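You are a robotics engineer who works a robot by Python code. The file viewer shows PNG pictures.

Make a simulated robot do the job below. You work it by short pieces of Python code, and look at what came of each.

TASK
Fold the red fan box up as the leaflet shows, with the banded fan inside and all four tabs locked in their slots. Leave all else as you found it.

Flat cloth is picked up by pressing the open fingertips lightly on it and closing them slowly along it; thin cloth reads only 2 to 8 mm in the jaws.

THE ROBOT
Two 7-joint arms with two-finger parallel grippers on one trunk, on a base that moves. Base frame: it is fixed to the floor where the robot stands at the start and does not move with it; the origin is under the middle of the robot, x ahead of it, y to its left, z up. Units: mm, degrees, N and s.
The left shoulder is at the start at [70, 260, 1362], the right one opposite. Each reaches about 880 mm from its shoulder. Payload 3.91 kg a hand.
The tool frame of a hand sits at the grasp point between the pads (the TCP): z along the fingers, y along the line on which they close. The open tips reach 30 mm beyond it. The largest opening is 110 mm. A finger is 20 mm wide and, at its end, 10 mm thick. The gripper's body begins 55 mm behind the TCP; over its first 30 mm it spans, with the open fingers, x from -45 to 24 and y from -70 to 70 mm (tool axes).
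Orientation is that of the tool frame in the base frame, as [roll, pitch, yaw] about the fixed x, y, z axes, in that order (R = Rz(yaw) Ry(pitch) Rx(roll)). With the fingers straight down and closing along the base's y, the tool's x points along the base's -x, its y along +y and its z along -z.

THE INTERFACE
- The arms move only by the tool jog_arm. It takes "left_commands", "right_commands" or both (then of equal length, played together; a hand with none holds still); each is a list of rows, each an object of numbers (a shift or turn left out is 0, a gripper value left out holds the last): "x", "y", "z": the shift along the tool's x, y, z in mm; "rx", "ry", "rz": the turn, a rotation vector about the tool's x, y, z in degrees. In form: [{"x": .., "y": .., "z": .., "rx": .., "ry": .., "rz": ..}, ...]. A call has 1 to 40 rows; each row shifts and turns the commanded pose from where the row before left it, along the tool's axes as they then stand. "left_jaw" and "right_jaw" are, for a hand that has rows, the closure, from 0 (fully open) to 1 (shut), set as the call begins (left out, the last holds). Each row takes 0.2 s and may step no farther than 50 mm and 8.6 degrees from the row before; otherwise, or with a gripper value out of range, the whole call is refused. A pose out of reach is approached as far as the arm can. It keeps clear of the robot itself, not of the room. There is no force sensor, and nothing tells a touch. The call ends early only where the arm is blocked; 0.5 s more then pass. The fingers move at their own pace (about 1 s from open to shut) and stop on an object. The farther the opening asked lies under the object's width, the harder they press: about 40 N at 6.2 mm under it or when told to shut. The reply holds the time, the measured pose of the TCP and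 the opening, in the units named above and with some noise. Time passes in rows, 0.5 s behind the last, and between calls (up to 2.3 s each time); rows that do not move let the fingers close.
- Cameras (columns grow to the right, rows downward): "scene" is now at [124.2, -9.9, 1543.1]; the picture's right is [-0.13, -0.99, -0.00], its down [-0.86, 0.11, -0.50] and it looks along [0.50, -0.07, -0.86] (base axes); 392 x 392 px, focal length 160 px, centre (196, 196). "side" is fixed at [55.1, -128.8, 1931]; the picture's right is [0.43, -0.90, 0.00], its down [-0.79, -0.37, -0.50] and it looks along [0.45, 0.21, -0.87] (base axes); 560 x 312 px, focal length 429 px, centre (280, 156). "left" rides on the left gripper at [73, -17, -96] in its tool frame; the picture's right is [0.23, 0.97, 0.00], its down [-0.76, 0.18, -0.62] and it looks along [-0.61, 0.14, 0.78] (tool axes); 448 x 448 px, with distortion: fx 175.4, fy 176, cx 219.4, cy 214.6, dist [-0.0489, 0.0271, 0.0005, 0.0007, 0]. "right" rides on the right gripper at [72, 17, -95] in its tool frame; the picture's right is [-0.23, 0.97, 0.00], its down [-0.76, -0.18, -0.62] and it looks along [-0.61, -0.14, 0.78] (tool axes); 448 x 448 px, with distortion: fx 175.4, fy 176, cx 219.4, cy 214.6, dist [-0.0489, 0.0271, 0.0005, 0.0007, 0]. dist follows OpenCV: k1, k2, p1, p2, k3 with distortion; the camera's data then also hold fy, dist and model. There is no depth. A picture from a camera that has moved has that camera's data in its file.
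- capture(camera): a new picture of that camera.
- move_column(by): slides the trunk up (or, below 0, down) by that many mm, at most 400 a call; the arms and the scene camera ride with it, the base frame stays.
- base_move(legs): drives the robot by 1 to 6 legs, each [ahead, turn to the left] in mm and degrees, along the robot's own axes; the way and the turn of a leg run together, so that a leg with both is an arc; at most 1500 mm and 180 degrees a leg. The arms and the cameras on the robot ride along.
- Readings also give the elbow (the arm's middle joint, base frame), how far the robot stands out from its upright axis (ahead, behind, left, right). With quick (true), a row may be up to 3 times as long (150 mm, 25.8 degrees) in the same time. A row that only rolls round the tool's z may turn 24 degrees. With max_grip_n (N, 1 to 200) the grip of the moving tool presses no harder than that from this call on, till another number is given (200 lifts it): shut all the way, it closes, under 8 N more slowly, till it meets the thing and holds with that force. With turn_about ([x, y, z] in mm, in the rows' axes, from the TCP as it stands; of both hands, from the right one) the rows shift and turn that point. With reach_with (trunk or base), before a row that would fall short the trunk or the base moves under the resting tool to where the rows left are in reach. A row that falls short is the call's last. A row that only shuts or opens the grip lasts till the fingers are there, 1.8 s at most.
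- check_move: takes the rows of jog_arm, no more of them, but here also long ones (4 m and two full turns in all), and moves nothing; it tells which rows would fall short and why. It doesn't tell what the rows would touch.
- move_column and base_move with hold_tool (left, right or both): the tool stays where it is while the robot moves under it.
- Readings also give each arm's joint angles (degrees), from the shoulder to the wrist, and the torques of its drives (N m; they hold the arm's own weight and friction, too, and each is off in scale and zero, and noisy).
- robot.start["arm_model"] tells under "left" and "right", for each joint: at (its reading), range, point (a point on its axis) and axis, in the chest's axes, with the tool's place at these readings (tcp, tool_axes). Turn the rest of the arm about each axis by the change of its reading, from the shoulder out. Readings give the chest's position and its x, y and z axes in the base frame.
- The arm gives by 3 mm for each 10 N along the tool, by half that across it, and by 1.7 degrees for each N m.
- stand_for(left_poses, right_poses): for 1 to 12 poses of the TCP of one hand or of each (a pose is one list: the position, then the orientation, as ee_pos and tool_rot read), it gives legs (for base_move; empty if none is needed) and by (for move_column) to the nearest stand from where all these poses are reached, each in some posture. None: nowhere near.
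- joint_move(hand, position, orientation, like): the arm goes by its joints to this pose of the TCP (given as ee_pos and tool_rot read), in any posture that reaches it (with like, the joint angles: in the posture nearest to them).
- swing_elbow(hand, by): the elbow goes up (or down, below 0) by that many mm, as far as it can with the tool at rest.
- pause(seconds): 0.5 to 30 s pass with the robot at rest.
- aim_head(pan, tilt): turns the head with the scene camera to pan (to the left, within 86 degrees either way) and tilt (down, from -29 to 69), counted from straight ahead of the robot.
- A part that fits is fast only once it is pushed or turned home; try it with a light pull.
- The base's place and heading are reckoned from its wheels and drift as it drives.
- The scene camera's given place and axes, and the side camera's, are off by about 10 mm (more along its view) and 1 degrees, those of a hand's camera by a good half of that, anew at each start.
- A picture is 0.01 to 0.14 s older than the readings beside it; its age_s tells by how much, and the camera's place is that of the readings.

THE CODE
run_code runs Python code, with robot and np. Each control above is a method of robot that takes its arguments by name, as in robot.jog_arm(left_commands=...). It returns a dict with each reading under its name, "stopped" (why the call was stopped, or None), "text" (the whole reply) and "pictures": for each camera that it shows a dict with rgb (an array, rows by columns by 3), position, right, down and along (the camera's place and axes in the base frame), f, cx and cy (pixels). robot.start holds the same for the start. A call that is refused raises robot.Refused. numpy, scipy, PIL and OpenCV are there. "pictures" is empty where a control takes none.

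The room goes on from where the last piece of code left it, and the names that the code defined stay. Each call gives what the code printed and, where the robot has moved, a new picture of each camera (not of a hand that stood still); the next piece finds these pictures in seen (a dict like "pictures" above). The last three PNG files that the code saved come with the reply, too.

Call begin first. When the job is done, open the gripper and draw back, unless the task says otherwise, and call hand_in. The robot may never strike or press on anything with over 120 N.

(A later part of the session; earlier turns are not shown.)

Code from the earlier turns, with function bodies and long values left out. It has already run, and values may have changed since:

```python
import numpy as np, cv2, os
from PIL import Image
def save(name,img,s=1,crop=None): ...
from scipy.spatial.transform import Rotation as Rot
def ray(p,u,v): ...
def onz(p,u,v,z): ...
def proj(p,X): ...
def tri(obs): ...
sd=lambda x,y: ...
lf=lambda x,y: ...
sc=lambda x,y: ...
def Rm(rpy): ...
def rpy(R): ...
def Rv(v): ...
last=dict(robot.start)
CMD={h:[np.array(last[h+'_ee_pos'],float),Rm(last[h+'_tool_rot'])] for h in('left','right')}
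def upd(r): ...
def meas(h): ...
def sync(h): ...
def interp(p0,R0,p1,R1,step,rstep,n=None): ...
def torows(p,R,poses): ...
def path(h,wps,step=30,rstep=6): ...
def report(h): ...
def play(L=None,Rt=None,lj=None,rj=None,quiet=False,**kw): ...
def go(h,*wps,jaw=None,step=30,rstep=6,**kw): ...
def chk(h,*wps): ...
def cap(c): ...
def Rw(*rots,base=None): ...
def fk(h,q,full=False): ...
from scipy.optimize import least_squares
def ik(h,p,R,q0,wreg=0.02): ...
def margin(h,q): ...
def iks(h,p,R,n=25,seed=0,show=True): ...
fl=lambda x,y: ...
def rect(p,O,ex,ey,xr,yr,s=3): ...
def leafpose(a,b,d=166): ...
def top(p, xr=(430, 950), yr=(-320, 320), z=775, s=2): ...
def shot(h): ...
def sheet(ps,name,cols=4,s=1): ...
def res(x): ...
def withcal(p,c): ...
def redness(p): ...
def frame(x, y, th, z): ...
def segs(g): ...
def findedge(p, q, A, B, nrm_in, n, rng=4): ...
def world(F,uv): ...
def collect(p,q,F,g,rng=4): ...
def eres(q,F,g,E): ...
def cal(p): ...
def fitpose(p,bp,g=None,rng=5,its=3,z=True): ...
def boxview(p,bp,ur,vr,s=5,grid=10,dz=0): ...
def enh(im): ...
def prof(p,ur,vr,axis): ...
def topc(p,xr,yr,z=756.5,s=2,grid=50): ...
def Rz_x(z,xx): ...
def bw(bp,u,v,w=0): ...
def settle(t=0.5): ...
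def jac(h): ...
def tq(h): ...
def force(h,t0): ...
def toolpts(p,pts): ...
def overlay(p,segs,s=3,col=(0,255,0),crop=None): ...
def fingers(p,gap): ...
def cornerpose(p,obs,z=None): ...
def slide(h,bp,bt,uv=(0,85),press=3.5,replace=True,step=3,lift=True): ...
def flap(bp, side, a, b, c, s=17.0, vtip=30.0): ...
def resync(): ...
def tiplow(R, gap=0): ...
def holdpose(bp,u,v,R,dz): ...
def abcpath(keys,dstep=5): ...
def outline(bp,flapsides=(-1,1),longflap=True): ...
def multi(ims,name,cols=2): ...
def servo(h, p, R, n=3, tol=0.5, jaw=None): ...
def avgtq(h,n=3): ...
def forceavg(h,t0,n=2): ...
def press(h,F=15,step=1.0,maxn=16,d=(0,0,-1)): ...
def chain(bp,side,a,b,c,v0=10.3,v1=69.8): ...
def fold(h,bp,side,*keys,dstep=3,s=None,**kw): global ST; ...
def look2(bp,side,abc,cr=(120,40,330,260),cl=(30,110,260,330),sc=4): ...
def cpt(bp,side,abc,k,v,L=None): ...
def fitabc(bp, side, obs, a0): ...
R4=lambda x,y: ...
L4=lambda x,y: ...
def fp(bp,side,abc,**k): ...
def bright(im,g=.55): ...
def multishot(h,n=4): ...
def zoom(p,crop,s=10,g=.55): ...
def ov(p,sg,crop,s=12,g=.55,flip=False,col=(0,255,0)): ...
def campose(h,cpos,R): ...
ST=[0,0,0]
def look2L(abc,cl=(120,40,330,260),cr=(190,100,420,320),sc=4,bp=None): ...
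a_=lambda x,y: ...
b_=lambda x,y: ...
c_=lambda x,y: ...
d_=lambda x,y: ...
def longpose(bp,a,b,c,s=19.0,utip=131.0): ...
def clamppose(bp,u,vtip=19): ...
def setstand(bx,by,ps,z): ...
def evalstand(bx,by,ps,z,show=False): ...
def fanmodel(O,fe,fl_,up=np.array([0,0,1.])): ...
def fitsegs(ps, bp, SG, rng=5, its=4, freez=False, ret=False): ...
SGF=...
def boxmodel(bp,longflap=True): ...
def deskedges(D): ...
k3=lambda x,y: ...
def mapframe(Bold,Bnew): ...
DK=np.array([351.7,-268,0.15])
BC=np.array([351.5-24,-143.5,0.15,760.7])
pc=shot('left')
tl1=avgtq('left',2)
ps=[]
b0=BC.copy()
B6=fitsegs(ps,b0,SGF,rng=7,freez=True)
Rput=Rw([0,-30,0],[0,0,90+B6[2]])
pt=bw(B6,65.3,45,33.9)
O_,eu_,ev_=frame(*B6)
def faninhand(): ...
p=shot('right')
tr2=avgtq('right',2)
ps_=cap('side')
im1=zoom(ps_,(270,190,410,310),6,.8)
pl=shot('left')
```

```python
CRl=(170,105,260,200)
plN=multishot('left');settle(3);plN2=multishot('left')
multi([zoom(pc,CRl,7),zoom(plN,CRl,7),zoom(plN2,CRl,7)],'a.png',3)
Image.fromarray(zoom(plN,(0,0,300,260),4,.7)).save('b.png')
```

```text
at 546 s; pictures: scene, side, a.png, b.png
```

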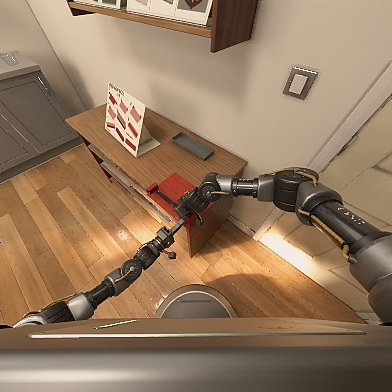

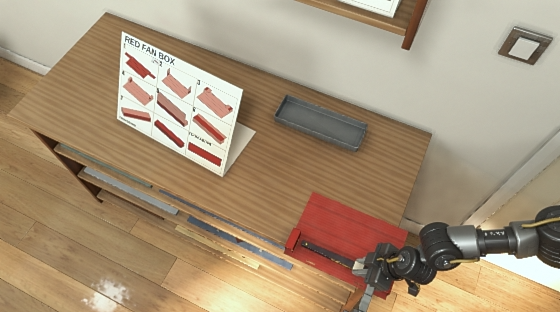

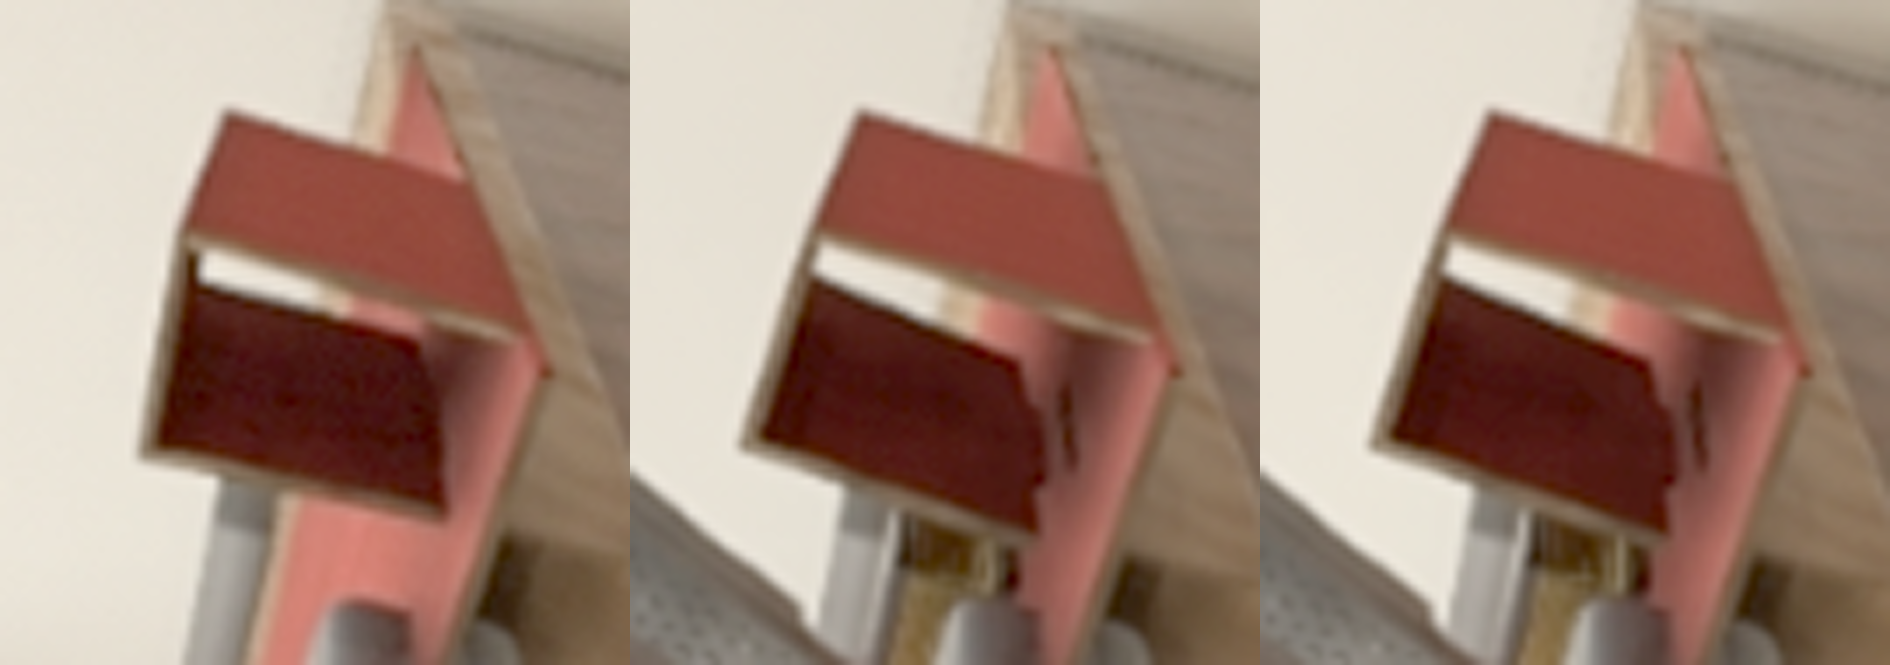

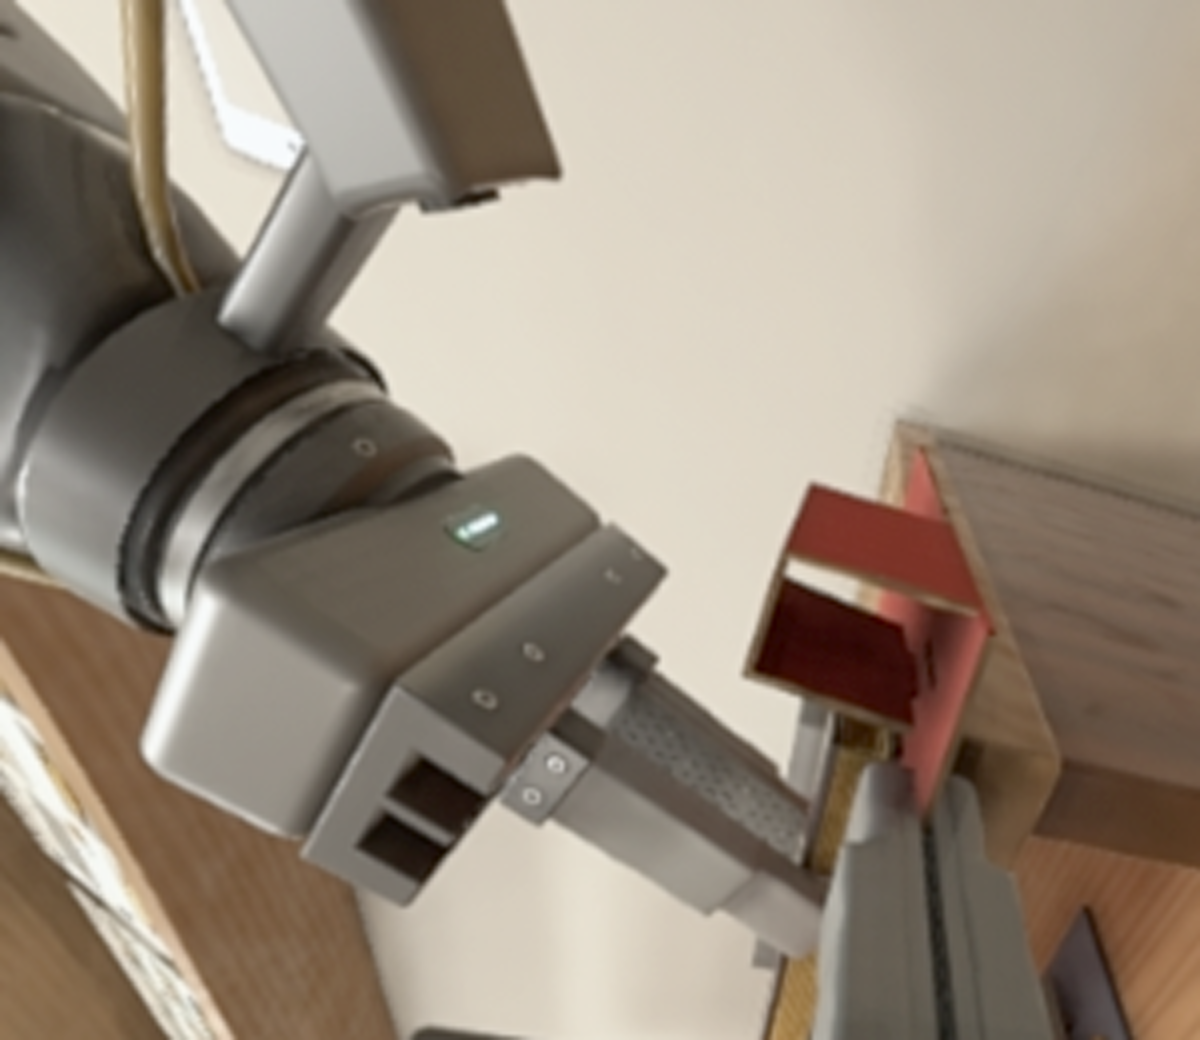

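```python
def Z7(p,x,y,x0=0): return (p,170+(x-x0)/7-.43,105+y/7-.43)
def fitabc2(bp,side,obs,a0):
    def f(y):
        return np.r_[np.ravel([proj(cal(p),cpt(bp,side,y[:3],k,vv)+y[3:6])[0]-(u,v) for p,u,v,k,vv in obs]),y[3:]/4]
    s=least_squares(f,np.r_[a0,np.zeros(3)]);print(s.x,np.abs(s.fun).max().round(1));return s.x
fitabc2(BC,1,[(*Z7(pc,520,342),0,10.3),(*Z7(pc,188,240),1,10.3),(*Z7(pc,147,455),2,10.3),(*Z7(pc,445,515),3,12),(*Z7(pc,232,115),1,69.8),(*Z7(pc,420,340),3,68)],[90,90,90])
fitabc2(B6,1,[(*Z7(plN,1150,342,630),0,10.3),(*Z7(plN,818,240,630),1,10.3),(*Z7(plN,748,443,630),2,10.3),(*Z7(plN,1037,538,630),3,12),(*Z7(plN,864,115,630),1,69.8),(*Z7(plN,1020,358,630),3,68)],[90,90,90])
play(Rt=[tuple(CMD['right'])]*5,rj=1-31/110)
go('right',CMD['right'][0]+[0,0,25],step=4);go('right',CMD['right'][0]+[0,0,50],step=10)
go('right',(bw(B6,-20,45,110),Rw([0,-25,0],[0,0,90])),step=15);settle()
p=multishot('right');pl=multishot('left')
multi([zoom(pl,CRl,7),zoom(p,(170,90,330,250),5,.7)],'a.png')
```

```text
[87.5 91.  90.5  3.8  0.   1.3] 0.9
[86.9 83.2 91.9  1.3  0.6  1.9] 0.5
right pos [ 374.7 -212.3  795.3] err [ 0.9 -0.2  0.2] roterr [ 0.  -0.   0.2] gap 31.0 q [ 64.1   5.5 -99.6  79.9 -40.8 -32.1  99.1]
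right pos [ 372.2 -211.5  818. ] err [-1.6  0.6 -2.1] roterr [ 0.  -0.   0.2] gap 31.0 q [ 66.    6.  -97.2  83.1 -45.3 -32.9 102.3]
right pos [ 374.2 -211.6  870.1] err [0.4 0.5 0. ] roterr [0.1 0.2 0.3] gap 31.0 q [ 70.5   6.6 -94.1  88.6 -53.  -32.7 109.3]
right pos [ 372.5 -125.4  871.7] err [-0.2  1.4  0.5] roterr [0.3 0.1 0.4] gap 31.0 q [ 73.1  -8.9 -93.   58.9 -55.4 -20.8 101.5]
at 553 s; pictures: scene, right, side, a.png
```

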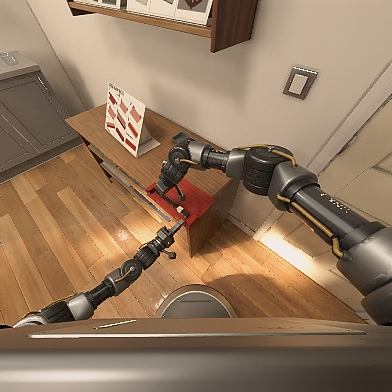

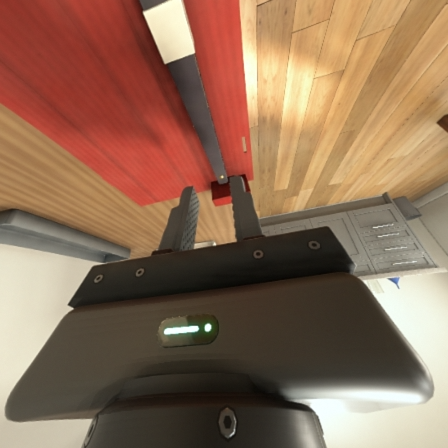

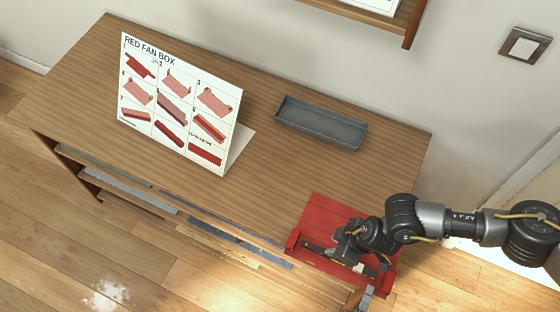

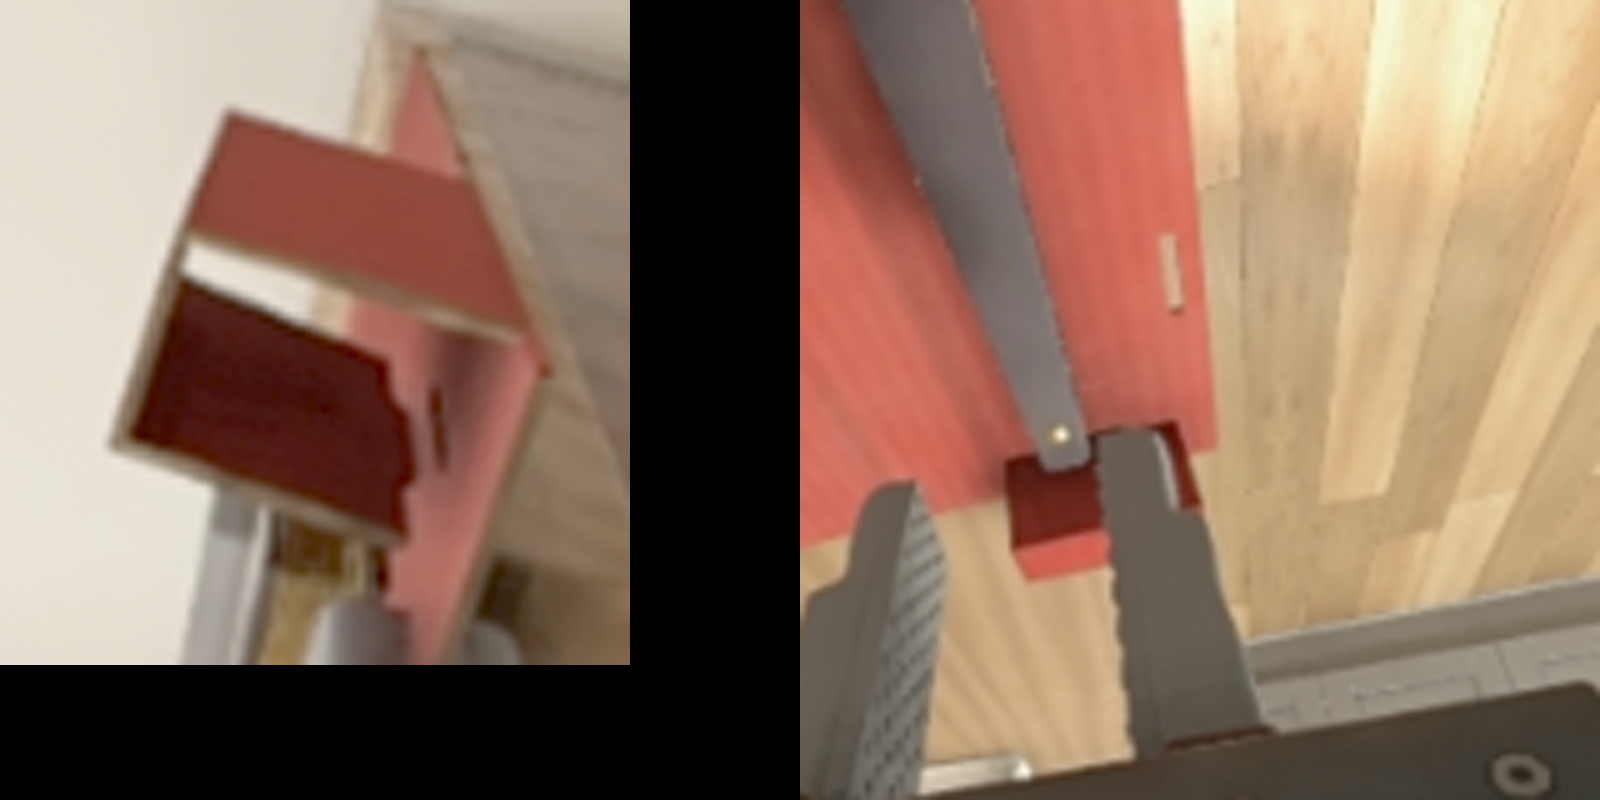

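```python
im=[zoom(plN,CRl,7),zoom(pl,CRl,7)]
settle(30);settle(30);pl3=multishot('left');im.append(zoom(pl3,CRl,7))
multi(im,'a.png',3)
d=np.abs(pl3['rgb'].astype(int)-pl['rgb'].astype(int)).clip(0,60).astype(np.uint8)*4
Image.fromarray(cv2.resize(d[105:200,170:260],None,fx=7,fy=7,interpolation=cv2.INTER_NEAREST)).save('b.png')
```

```text
at 613 s; pictures: scene, side, a.png, b.png
```

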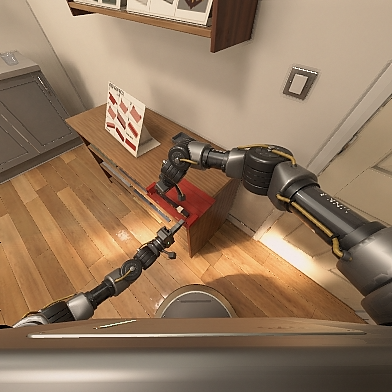

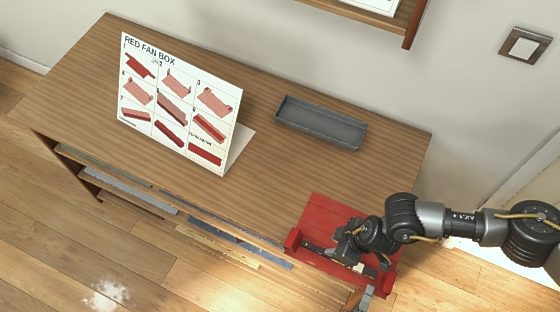

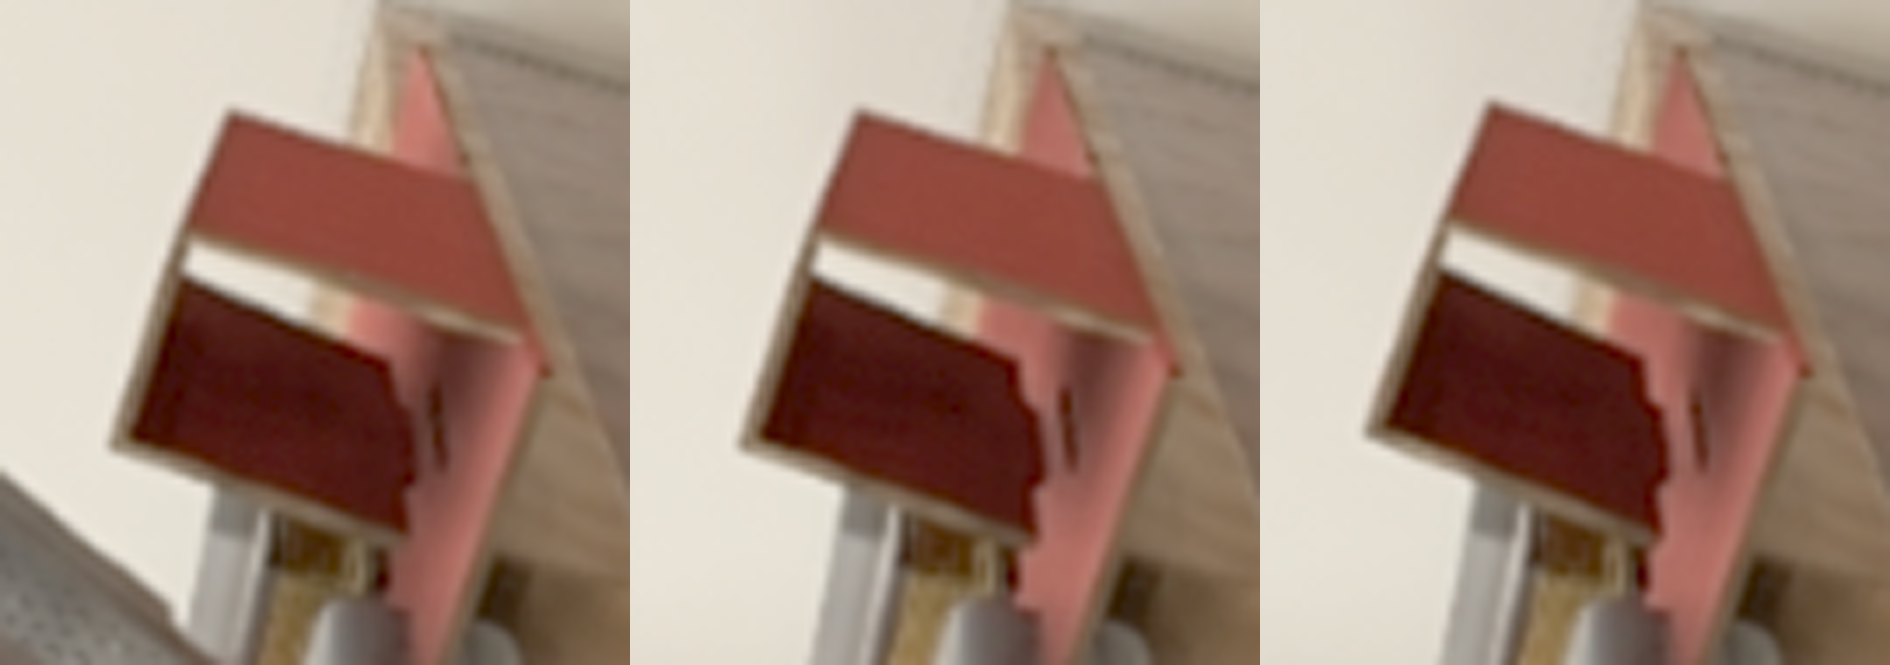

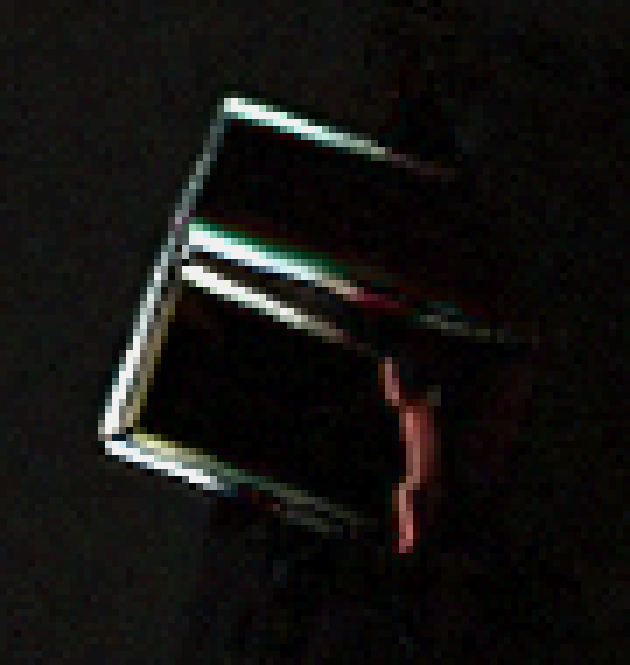

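```python
HIST=[(543,plN),(546,plN2),(553,pl),(613,pl3)]
for i in range(4):
    settle(30);settle(30);HIST.append((last['time_s'],multishot('left')))
def track(p0,p1,pts,r=6):
    g=lambda p:cv2.resize(cv2.cvtColor(p['rgb'],cv2.COLOR_RGB2GRAY),None,fx=4,fy=4,interpolation=cv2.INTER_CUBIC)
    P0=((np.array(pts,np.float32)+.375)*4).reshape(-1,1,2)
    P1,st,e=cv2.calcOpticalFlowPyrLK(g(p0),g(p1),P0,None,winSize=(r*8+1,r*8+1),maxLevel=1,criteria=(3,100,.001))
    return (P1[:,0]/4-.375)
pts=np.array([Z7(None,x,y,630)[1:] for x,y in[(1150,342),(818,240),(748,443),(1037,538),(864,115),(1020,358)]])
prev=HIST[0][1]
for t,k in HIST:
    pts=track(prev,k,pts,4);prev=k
    print(t,end=' ');fitabc2(B6,1,[(plN,*uv,kk,vv) for uv,(kk,vv) in zip(pts,[(0,10.3),(1,10.3),(2,10.3),(3,12),(1,69.8),(3,68)])],[90,90,90])
multi([zoom(k,CRl,5) for t,k in HIST[2:]],'a.png',3)
```

```text
543 [86.9 83.2 91.9  1.3  0.6  1.9] 0.5
546 [86.9 83.4 91.7  1.5  0.7  1.9] 0.5
553 [86.8 82.8 92.1  1.8  0.8  1.9] 0.5
613 [85.1 83.  92.   1.4  0.7  2. ] 0.5
672.7 [85.2 83.  91.8  1.8  0.7  2. ] 0.5
732.7 [85.2 83.  91.6  2.   0.8  2. ] 0.5
792.7 [85.1 82.9 91.8  1.8  0.7  2. ] 0.5
852.7 [85.  82.8 91.9  1.4  0.6  2. ] 0.5
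at 853 s; pictures: scene, side, a.png
```

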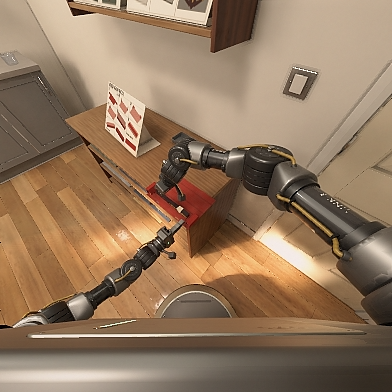

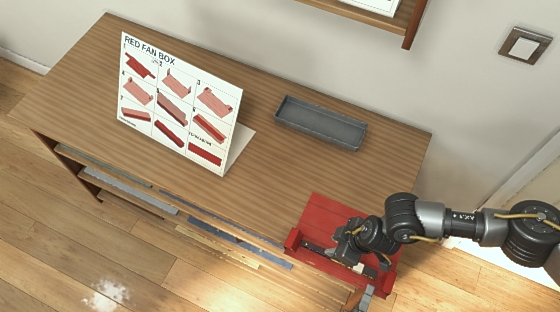

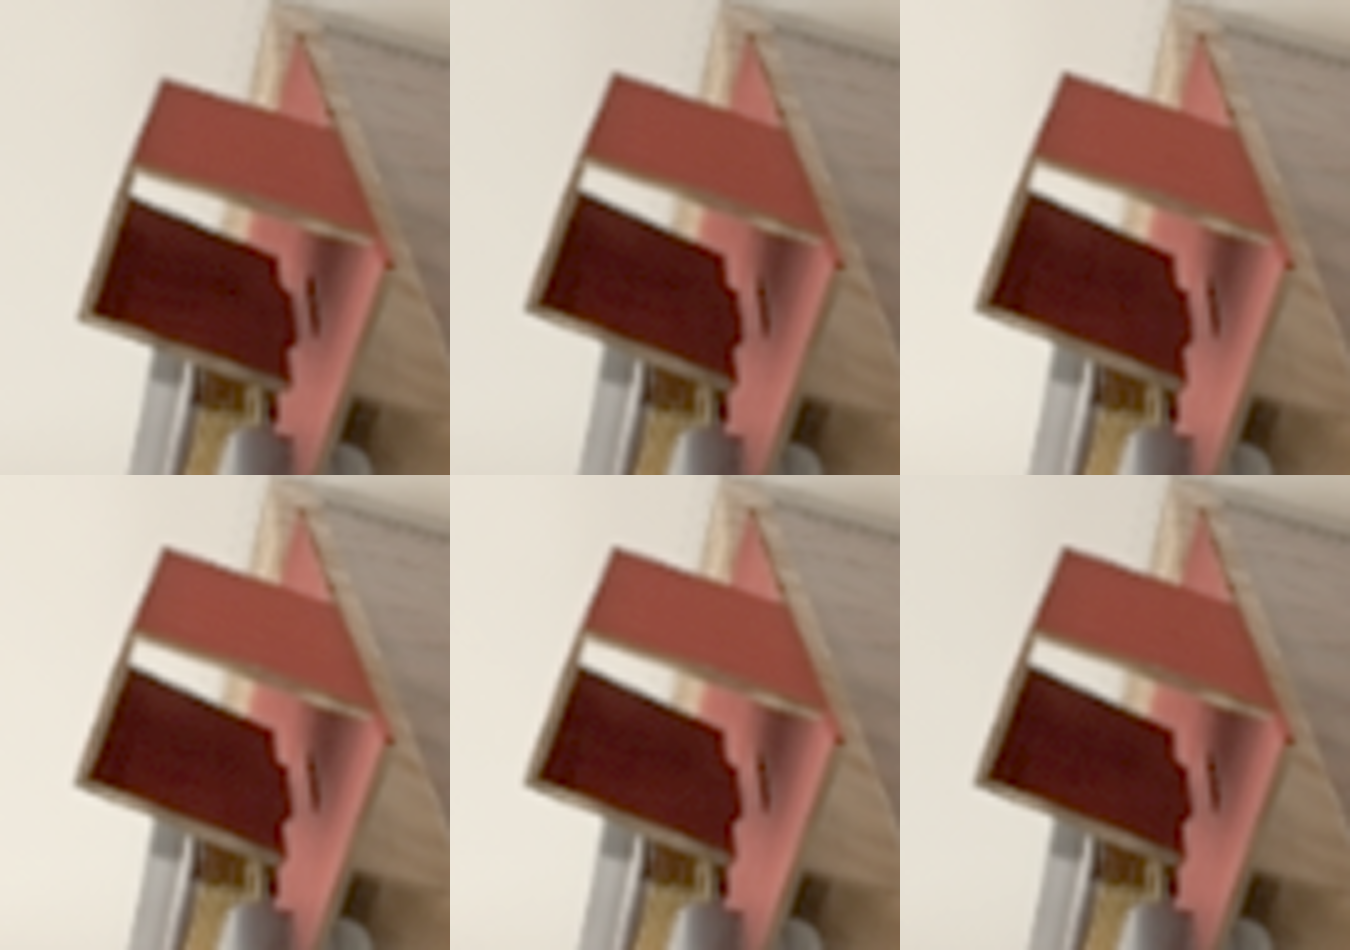

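```python
go('right',(pt+[0,0,60],Rput),step=20,rstep=4,jaw=1-36/110);go('right',pt+[0,0,15],step=8);go('right',pt+[0,0,0.7],step=4);settle()
pa=shot('right')
play(Rt=[tuple(CMD['right'])]*7,rj=1,max_grip_n=15)
go('right',CMD['right'][0]+[0,0,20],step=4);go('right',CMD['right'][0]+[0,0,30],step=8);pb=shot('right')
ptE=bw(B6,65.3,150,33.9)
go('right',ptE+[0,0,50],step=15);go('right',ptE+[0,0,6],step=6);tr2=avgtq('right',2)
for i in range(8):
    go('right',CMD['right'][0]-[0,0,1],quiet=True);f=forceavg('right',tr2,1);print(CMD['right'][0][2],f)
    if f[2]>2.5: break
play(Rt=[tuple(CMD['right'])]*5,rj=1-36/110)
go('right',CMD['right'][0]+[0,0,25],step=4);go('right',CMD['right'][0]+[0,0,45],step=10)
multi([zoom(k,(130,90,320,260),3,.8) for k in(pa,pb,shot('right'))],'a.png',3)
```

```text
right pos [ 373.1 -211.8  857.1] err [-0.7  0.3  2. ] roterr [-0.   0.3  0.3] gap 35.7 q [ 69.2   6.4 -94.7  87.3 -51.3 -32.9 107.6]
right pos [ 372.8 -212.9  810.4] err [-1.  -0.8  0.3] roterr [-0.1  0.3  0.3] gap 35.7 q [ 65.6   5.8 -98.1  82.3 -44.  -32.5 101.6]
right pos [ 373.1 -213.5  796.1] err [-0.7 -1.4  0.3] roterr [-0.1  0.3  0.3] gap 35.7 q [ 64.2   5.5 -98.8  80.2 -41.8 -32.1  99.4]
right pos [ 372.8 -213.3  796.4] err [-1.  -1.2  0.6] roterr [-0.   0.1  0.4] gap 20.9 q [ 64.2   5.4 -98.8  80.3 -41.9 -32.4  99.4]
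right pos [ 373.4 -210.4  816.1] err [-0.4  1.7  0.3] roterr [0.1 0.3 0.2] gap 20.9 q [ 66.1   5.9 -98.2  82.7 -44.1 -32.4 102.2]
right pos [ 373.2 -211.6  847.9] err [-0.6  0.5  2.1] roterr [0.1 0.3 0.2] gap 20.9 q [ 68.5   6.5 -95.5  86.3 -49.4 -32.9 106.2]
right pos [ 477.6 -209.8  843.8] err [-1.2  0.8 -1.3] roterr [-0.2  0.2  0.1] gap 20.9 q [ 71.   12.4 -95.6  76.3 -45.  -20.6  94.5]
right pos [ 478.  -209.9  801.5] err [-0.8  0.7  0.4] roterr [-0.   0.1  0.3] gap 20.9 q [ 66.8  11.1 -97.   70.6 -39.8 -19.8  89.1]
800.1 [ 0.2 -1.5  1.2]
799.1 [-0.6 -2.2  2.2]
798.1 [-0.8 -2.   0.3]
797.1 [-0.3  0.2 -0.3]
796.1 [-0.7 -2.8  5.9]
right pos [ 478.  -209.9  796.7] err [-0.8  0.7  0.6] roterr [ 0.  -0.   0.1] gap 35.9 q [ 66.8  10.7 -98.4  69.8 -38.6 -19.3  89.3]
right pos [ 478.5 -210.4  822.5] err [-0.3  0.2  1.4] roterr [ 0.  -0.   0.1] gap 35.9 q [ 68.8  11.9 -96.6  73.7 -42.  -20.5  91.7]
right pos [ 477.8 -209.3  867.3] err [-1.   1.3  1.2] roterr [ 0.  -0.   0.1] gap 35.9 q [ 73.1  13.1 -94.8  79.  -47.4 -20.8  97.1]
at 880 s; pictures: scene, right, side, a.png
```

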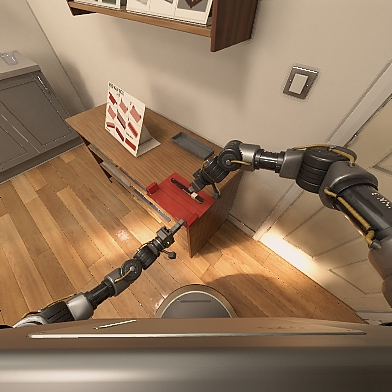

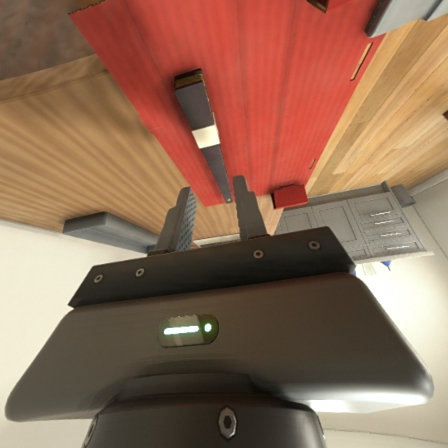

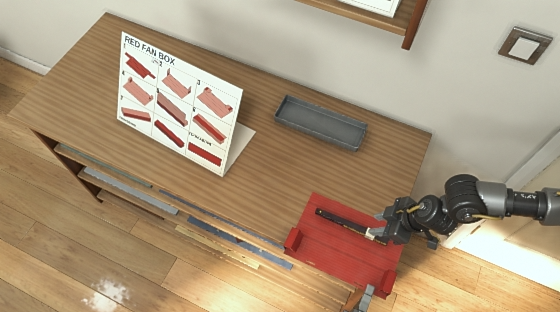

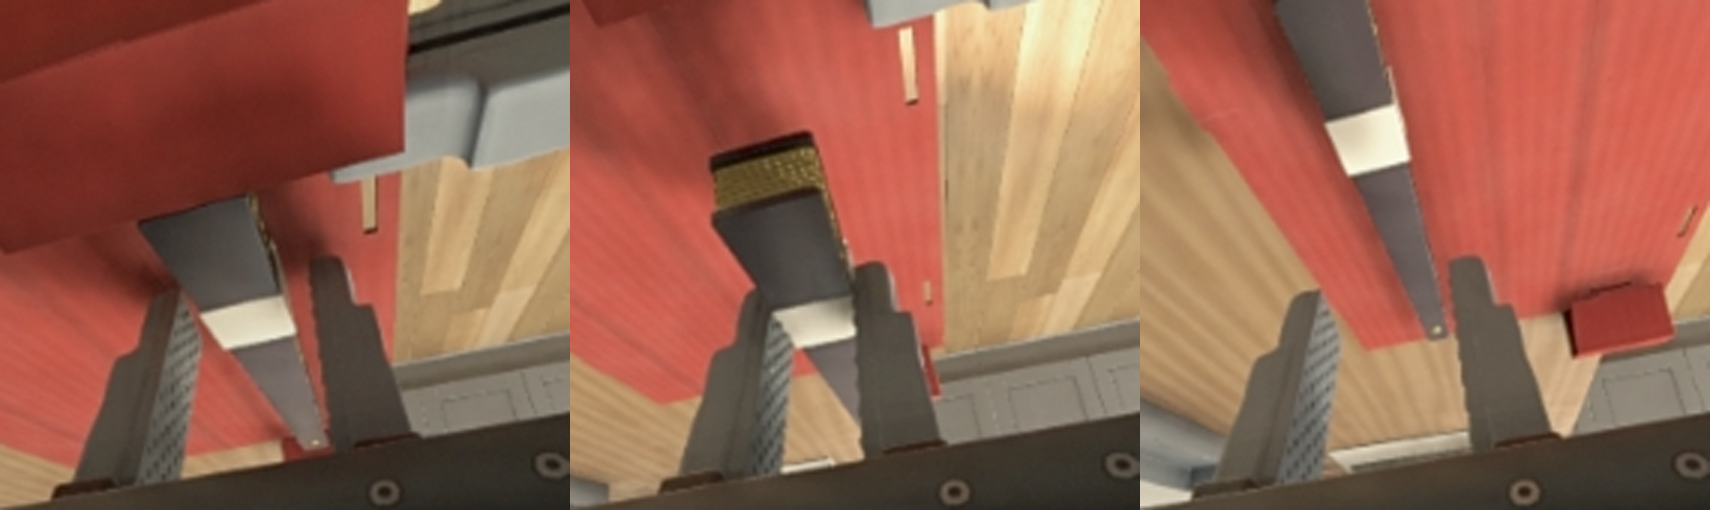

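```python
Rv_=Rw([0,-8,0],[0,0,90])
hp=holdpose(B6,30,52,Rv_,40)
r=chk('right',(hp[0]+[0,0,30],Rv_),hp,holdpose(B6,30,52,Rv_,-8))
assert 'every row' in r['text']
go('right',(hp[0]+[0,0,30],Rv_),jaw=1,step=15,rstep=4,max_grip_n=25);go('right',holdpose(B6,30,52,Rv_,12),step=8);go('right',holdpose(B6,30,52,Rv_,3),step=3)
tr0=press('right',15)
play(L=[tuple(CMD['left'])]*5,lj=1-14/110)
go('left',CMD['left'][0]-45*ev_,step=6)
p=shot('right');B7=fitsegs([p],B6,SGF,freez=True)
Image.fromarray(overlay(p,boxmodel(B6),3,crop=(0,0,448,260))).save('a.png')
```

```text
every row is in reach
right pos [ 380.3 -171.7  862.9] err [-0.1 -0.8  0.6] roterr [ 0.4 -0.   0. ] gap 0.1 q [ 76.6 -14.7 -96.5  48.2 -71.   -9.7 104. ]
right pos [ 379.1 -170.4  805.1] err [-1.3  0.5  0.8] roterr [ 0.4 -0.   0. ] gap 0.1 q [  70.9  -18.2 -100.6   37.   -64.5   -8.4   96.9]
right pos [ 378.9 -169.9  795.5] err [-1.5  1.   0.2] roterr [ 0.4 -0.   0. ] gap 0.1 q [  69.7  -18.9 -101.5   34.5  -63.3   -7.9   95.5]
[ 380.4 -170.9  794.3] [ 379.4 -170.   794.2] [0.3 0.4 0.1]
[ 380.4 -170.9  793.3] [ 379.3 -171.8  793.2] [1.1 0.5 0.7]
[ 380.4 -170.9  792.3] [ 379.3 -171.8  793.1] [ 1.5 -0.1  1.5]
[ 380.4 -170.9  791.3] [ 379.3 -171.8  793.1] [1.1 0.3 2.6]
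[ 380.4 -170.9  790.3] [ 379.3 -171.8  792.9] [ 0.9 -0.3  4.4]
[ 380.4 -170.9  789.3] [ 379.2 -171.8  792.8] [ 1.6 -1.1  8.3]
[ 380.4 -170.9  788.3] [ 379.2 -171.8  792.7] [ 0.6 -1.5 10.2]
[ 380.4 -170.9  787.3] [ 379.2 -171.8  792.7] [ 0.4 -1.  11.4]
[ 380.4 -170.9  786.3] [ 378.8 -171.2  794.1] [ 1.2 -2.4 14.9]
[ 380.4 -170.9  785.3] [ 378.9 -171.1  794.1] [-0.3 -4.9 17.6]
left pos [ 316.4 -250.8  760.2] err [ 0.4 -0.1  0.8] roterr [ 0.1 -0.3  0. ] gap 14.1 q [  1.9  21.1 -47.3  81.1   7.   21.7 108.2]
left pos [ 270.5 -253.   761. ] err [-0.5 -1.7  1.6] roterr [ 0.1 -0.3  0. ] gap 14.1 q [ -3.2  25.4 -46.1  86.    7.9  23.2 108.1]
fit [325.3, -76.56, 0.87, 760.46] [36] 0.45
at 899 s; pictures: scene, right, left, side, a.png
```

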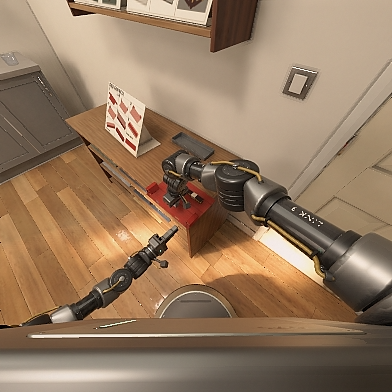

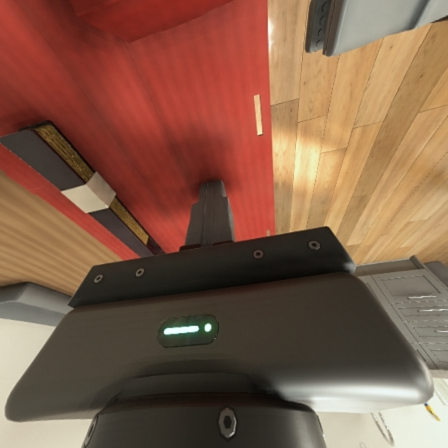

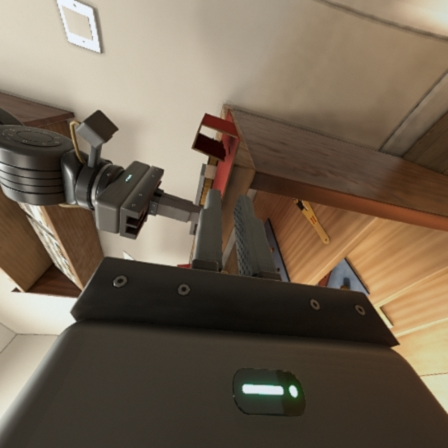

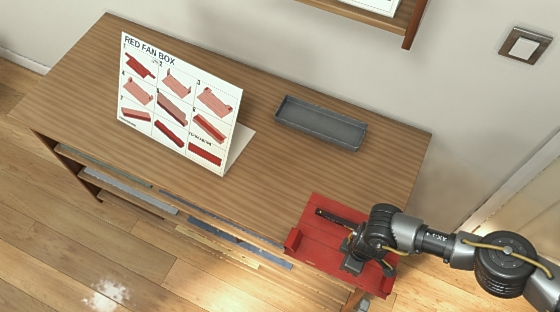

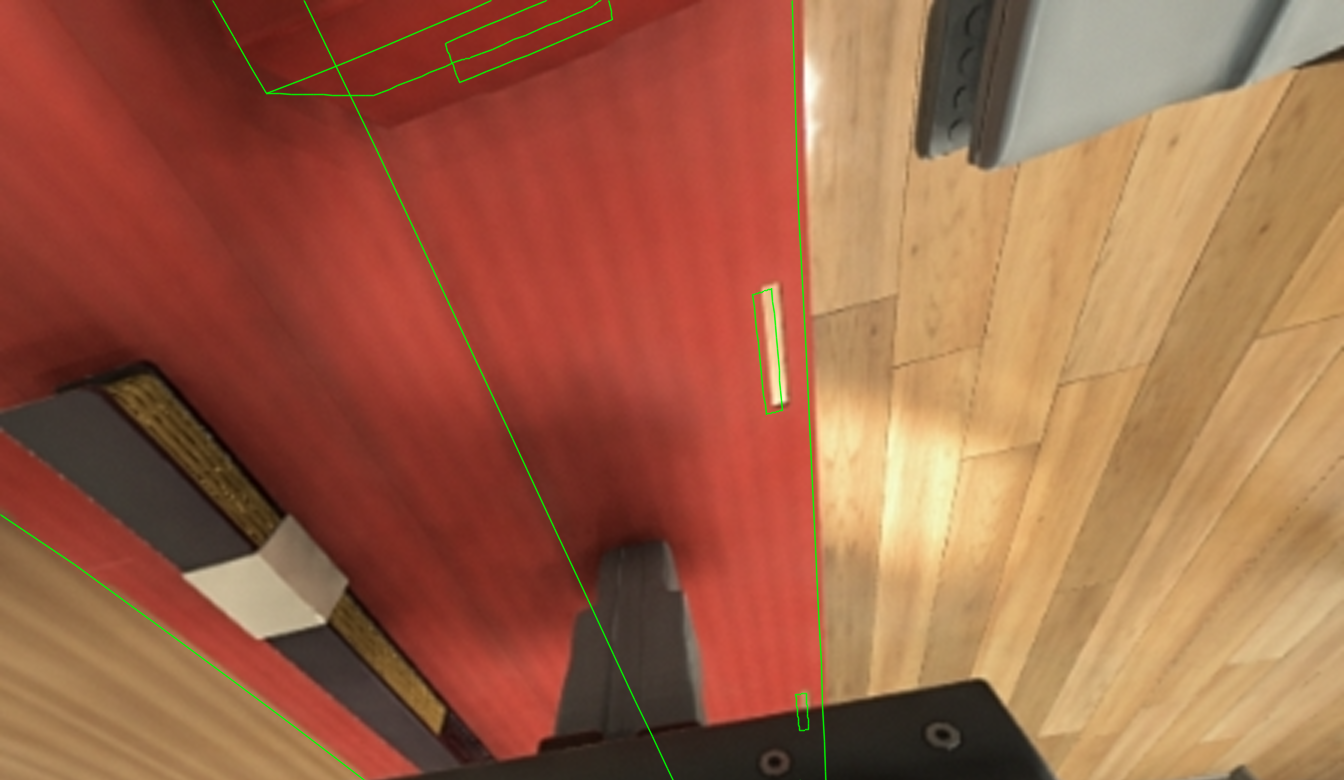

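```python
def flap2(bp,side,a,b,c,s=17.0,vtip=30.0,sg=1):
    p,R=flap(bp,side,a,b,c,s,vtip)
    return p,(R@Rv([0,0,180]) if sg>0 else R)
OFF=np.array([0,0.3,-1.0]);S_=17.5;VT_=26;SGN=1
def fp(bp,side,abc,**k):
    p,R=flap2(bp,side,*abc,**{**dict(s=S_,vtip=VT_,sg=SGN),**k});return p+OFF,R
def fold(h,bp,side,*keys,dstep=3,**kw):
    global ST
    seq=[fp(bp,side,k) for k in abcpath([ST]+list(keys),dstep)]
    (play(L=seq,quiet=True,**kw) if h=='left' else play(Rt=seq,quiet=True,**kw));ST=list(keys[-1]);settle()
    m,M=meas(h);p,R=fp(bp,side,ST);p=p-OFF
    print(ST,'dev',m-p,Rot.from_matrix(M@R.T).as_rotvec(degrees=True),'gap',last[h+'_finger_gap'],'q',np.array(last[h+'_joint angles']))
ST=[85,83,92]
K=[(90,76,80),(92,66,15),(126,52,4),(100,70,5),(93,106,0),(93,82,20),(93,82,95),(91,89,90)]
r=chk('left',fp(B6,1,ST,vtip=-20),*[fp(B6,1,k) for k in [ST]+abcpath([ST]+K,20)])
go('left',fp(B6,1,ST,vtip=-20),step=10);settle();report('left');pa=multishot('left')
go('left',fp(B6,1,(95,80,10),vtip=-20),step=10);settle();report('left');pb=multishot('left')
sg=outline(B6,(),False)+chain(B6,1,*ST)
multi([ov(pa,sg,(170,100,290,220),7),ov(pb,sg,(170,130,290,250),7)],'a.png')
```

```text
every row is in reach
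left pos [ 280.6 -275.7  782.4] err [ 0.9 -0.7  2. ] roterr [-0.2 -0.1 -0.1] gap 14.1 q [  5.2  29.8 -67.9  90.7  28.4  15.2  15.9]
left pos [ 280.8 -275.9  782. ] err [ 1.1 -0.9  1.6] roterr [ 0.  -0.2  0. ] gap 14.1 q [  5.2  29.8 -67.9  90.6  28.5  15.4  15.9]
left pos [ 280.4 -254.5  795.6] err [ 1.  -0.2  2.1] roterr [ 0.1 -0.3 -0.2] gap 14.1 q [ 14.   33.9 -81.1  91.9  38.9  11.5 -51.8]
left pos [ 280.4 -254.4  795.7] err [ 1.  -0.1  2.2] roterr [ 0.  -0.3 -0.2] gap 14.1 q [ 14.   33.9 -81.1  91.9  38.9  11.5 -51.8]
at 907 s; pictures: scene, left, side, a.png
```

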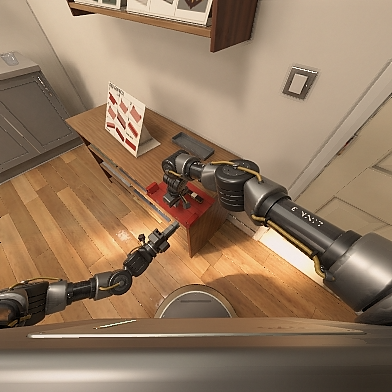

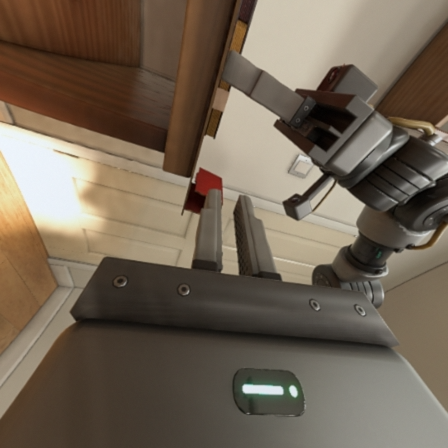

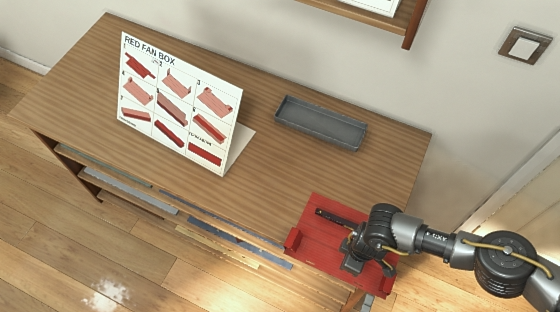

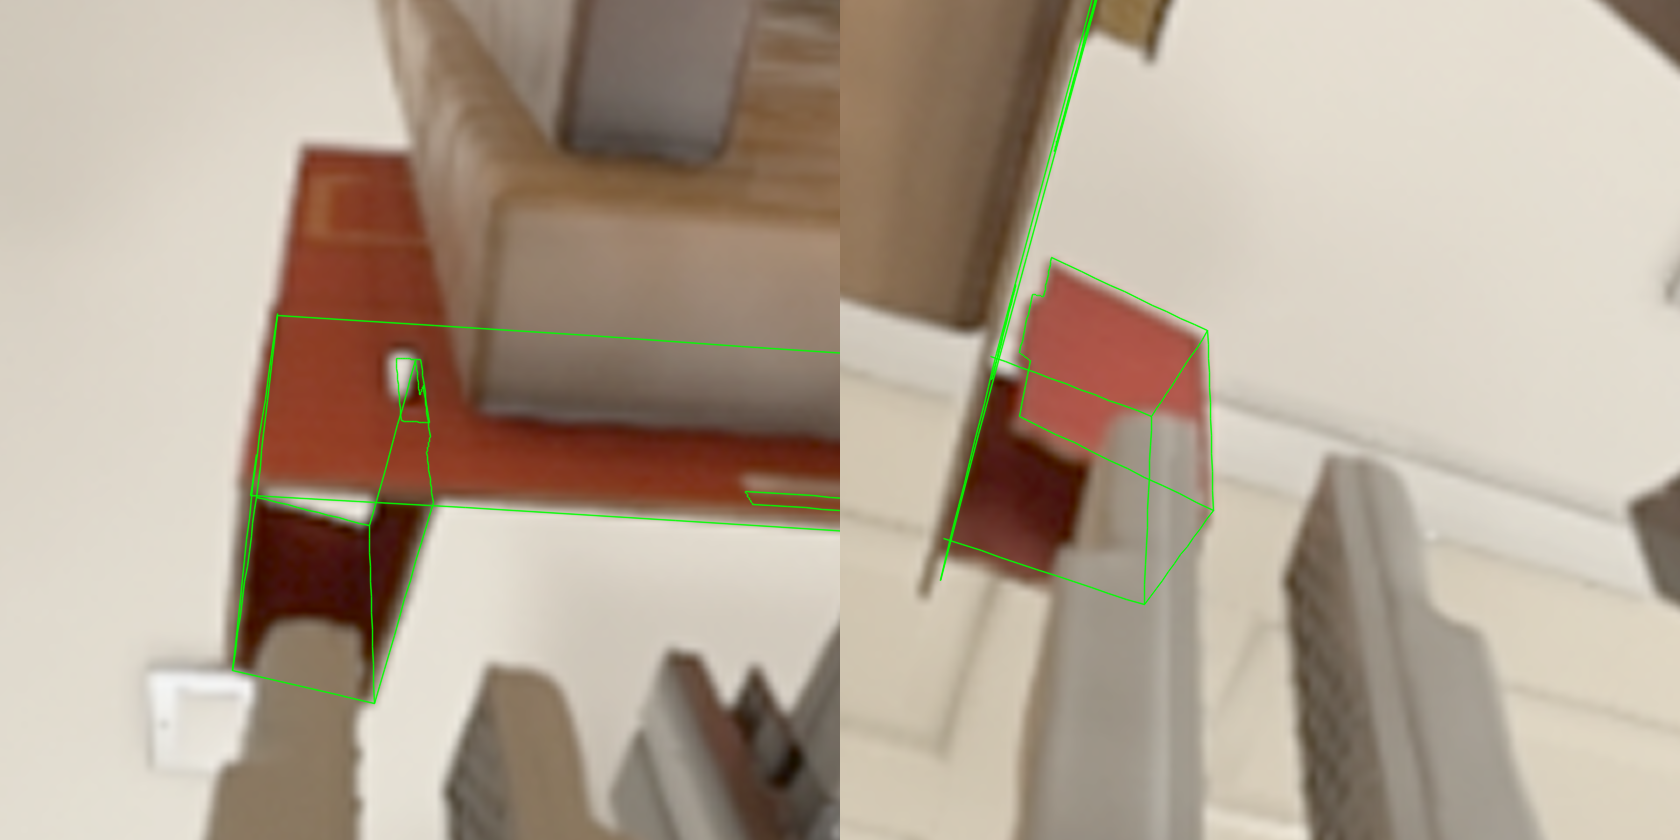

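```python
BL_=np.array([327.6,-148.7,0.8,760.6]);OFF=np.array([-1,0.5,-1.9])
go('left',fp(BL_,1,ST,vtip=-15),step=10,jaw=1-11/110);go('left',fp(BL_,1,ST,vtip=5),step=5);settle();pa=multishot('left',2)
tl1=avgtq('left',1)
go('left',fp(BL_,1,ST),step=3);print(forceavg('left',tl1));pb=multishot('left',2)
play(L=[tuple(CMD['left'])]*6,lj=1,max_grip_n=25);settle();pc=multishot('left',2)
sg=outline(BL_,(),False)+chain(BL_,1,*ST)
multi([ov(k,sg,(180,120,280,240),6) for k in(pa,pb,pc)],'a.png',3)
```

```text
left pos [ 284.2 -278.   779.9] err [ 0.8 -1.9  1. ] roterr [-0.3 -0.2  0.2] gap 11.1 q [  5.1  29.1 -67.2  90.1  27.9  15.4  15.7]
left pos [ 305.  -275.7  778.7] err [ 1.6  0.1 -0.2] roterr [ 0.1 -0.2 -0.1] gap 11.1 q [  6.8  26.9 -67.   87.9  26.8  14.7  15.8]
left pos [ 326.1 -277.5  778.9] err [ 1.7 -2.   0. ] roterr [-0.1 -0.2 -0.2] gap 11.1 q [  8.5  24.6 -66.6  85.9  25.8  14.   16. ]
[-1.9 -0.2  0.4]
left pos [ 325.9 -277.4  778.4] err [ 1.5 -1.9 -0.5] roterr [ 0.2 -0.3  0.3] gap 1.0 q [  8.5  24.5 -66.7  85.7  25.9  14.2  15.8]
at 917 s; pictures: scene, left, side, a.png
```

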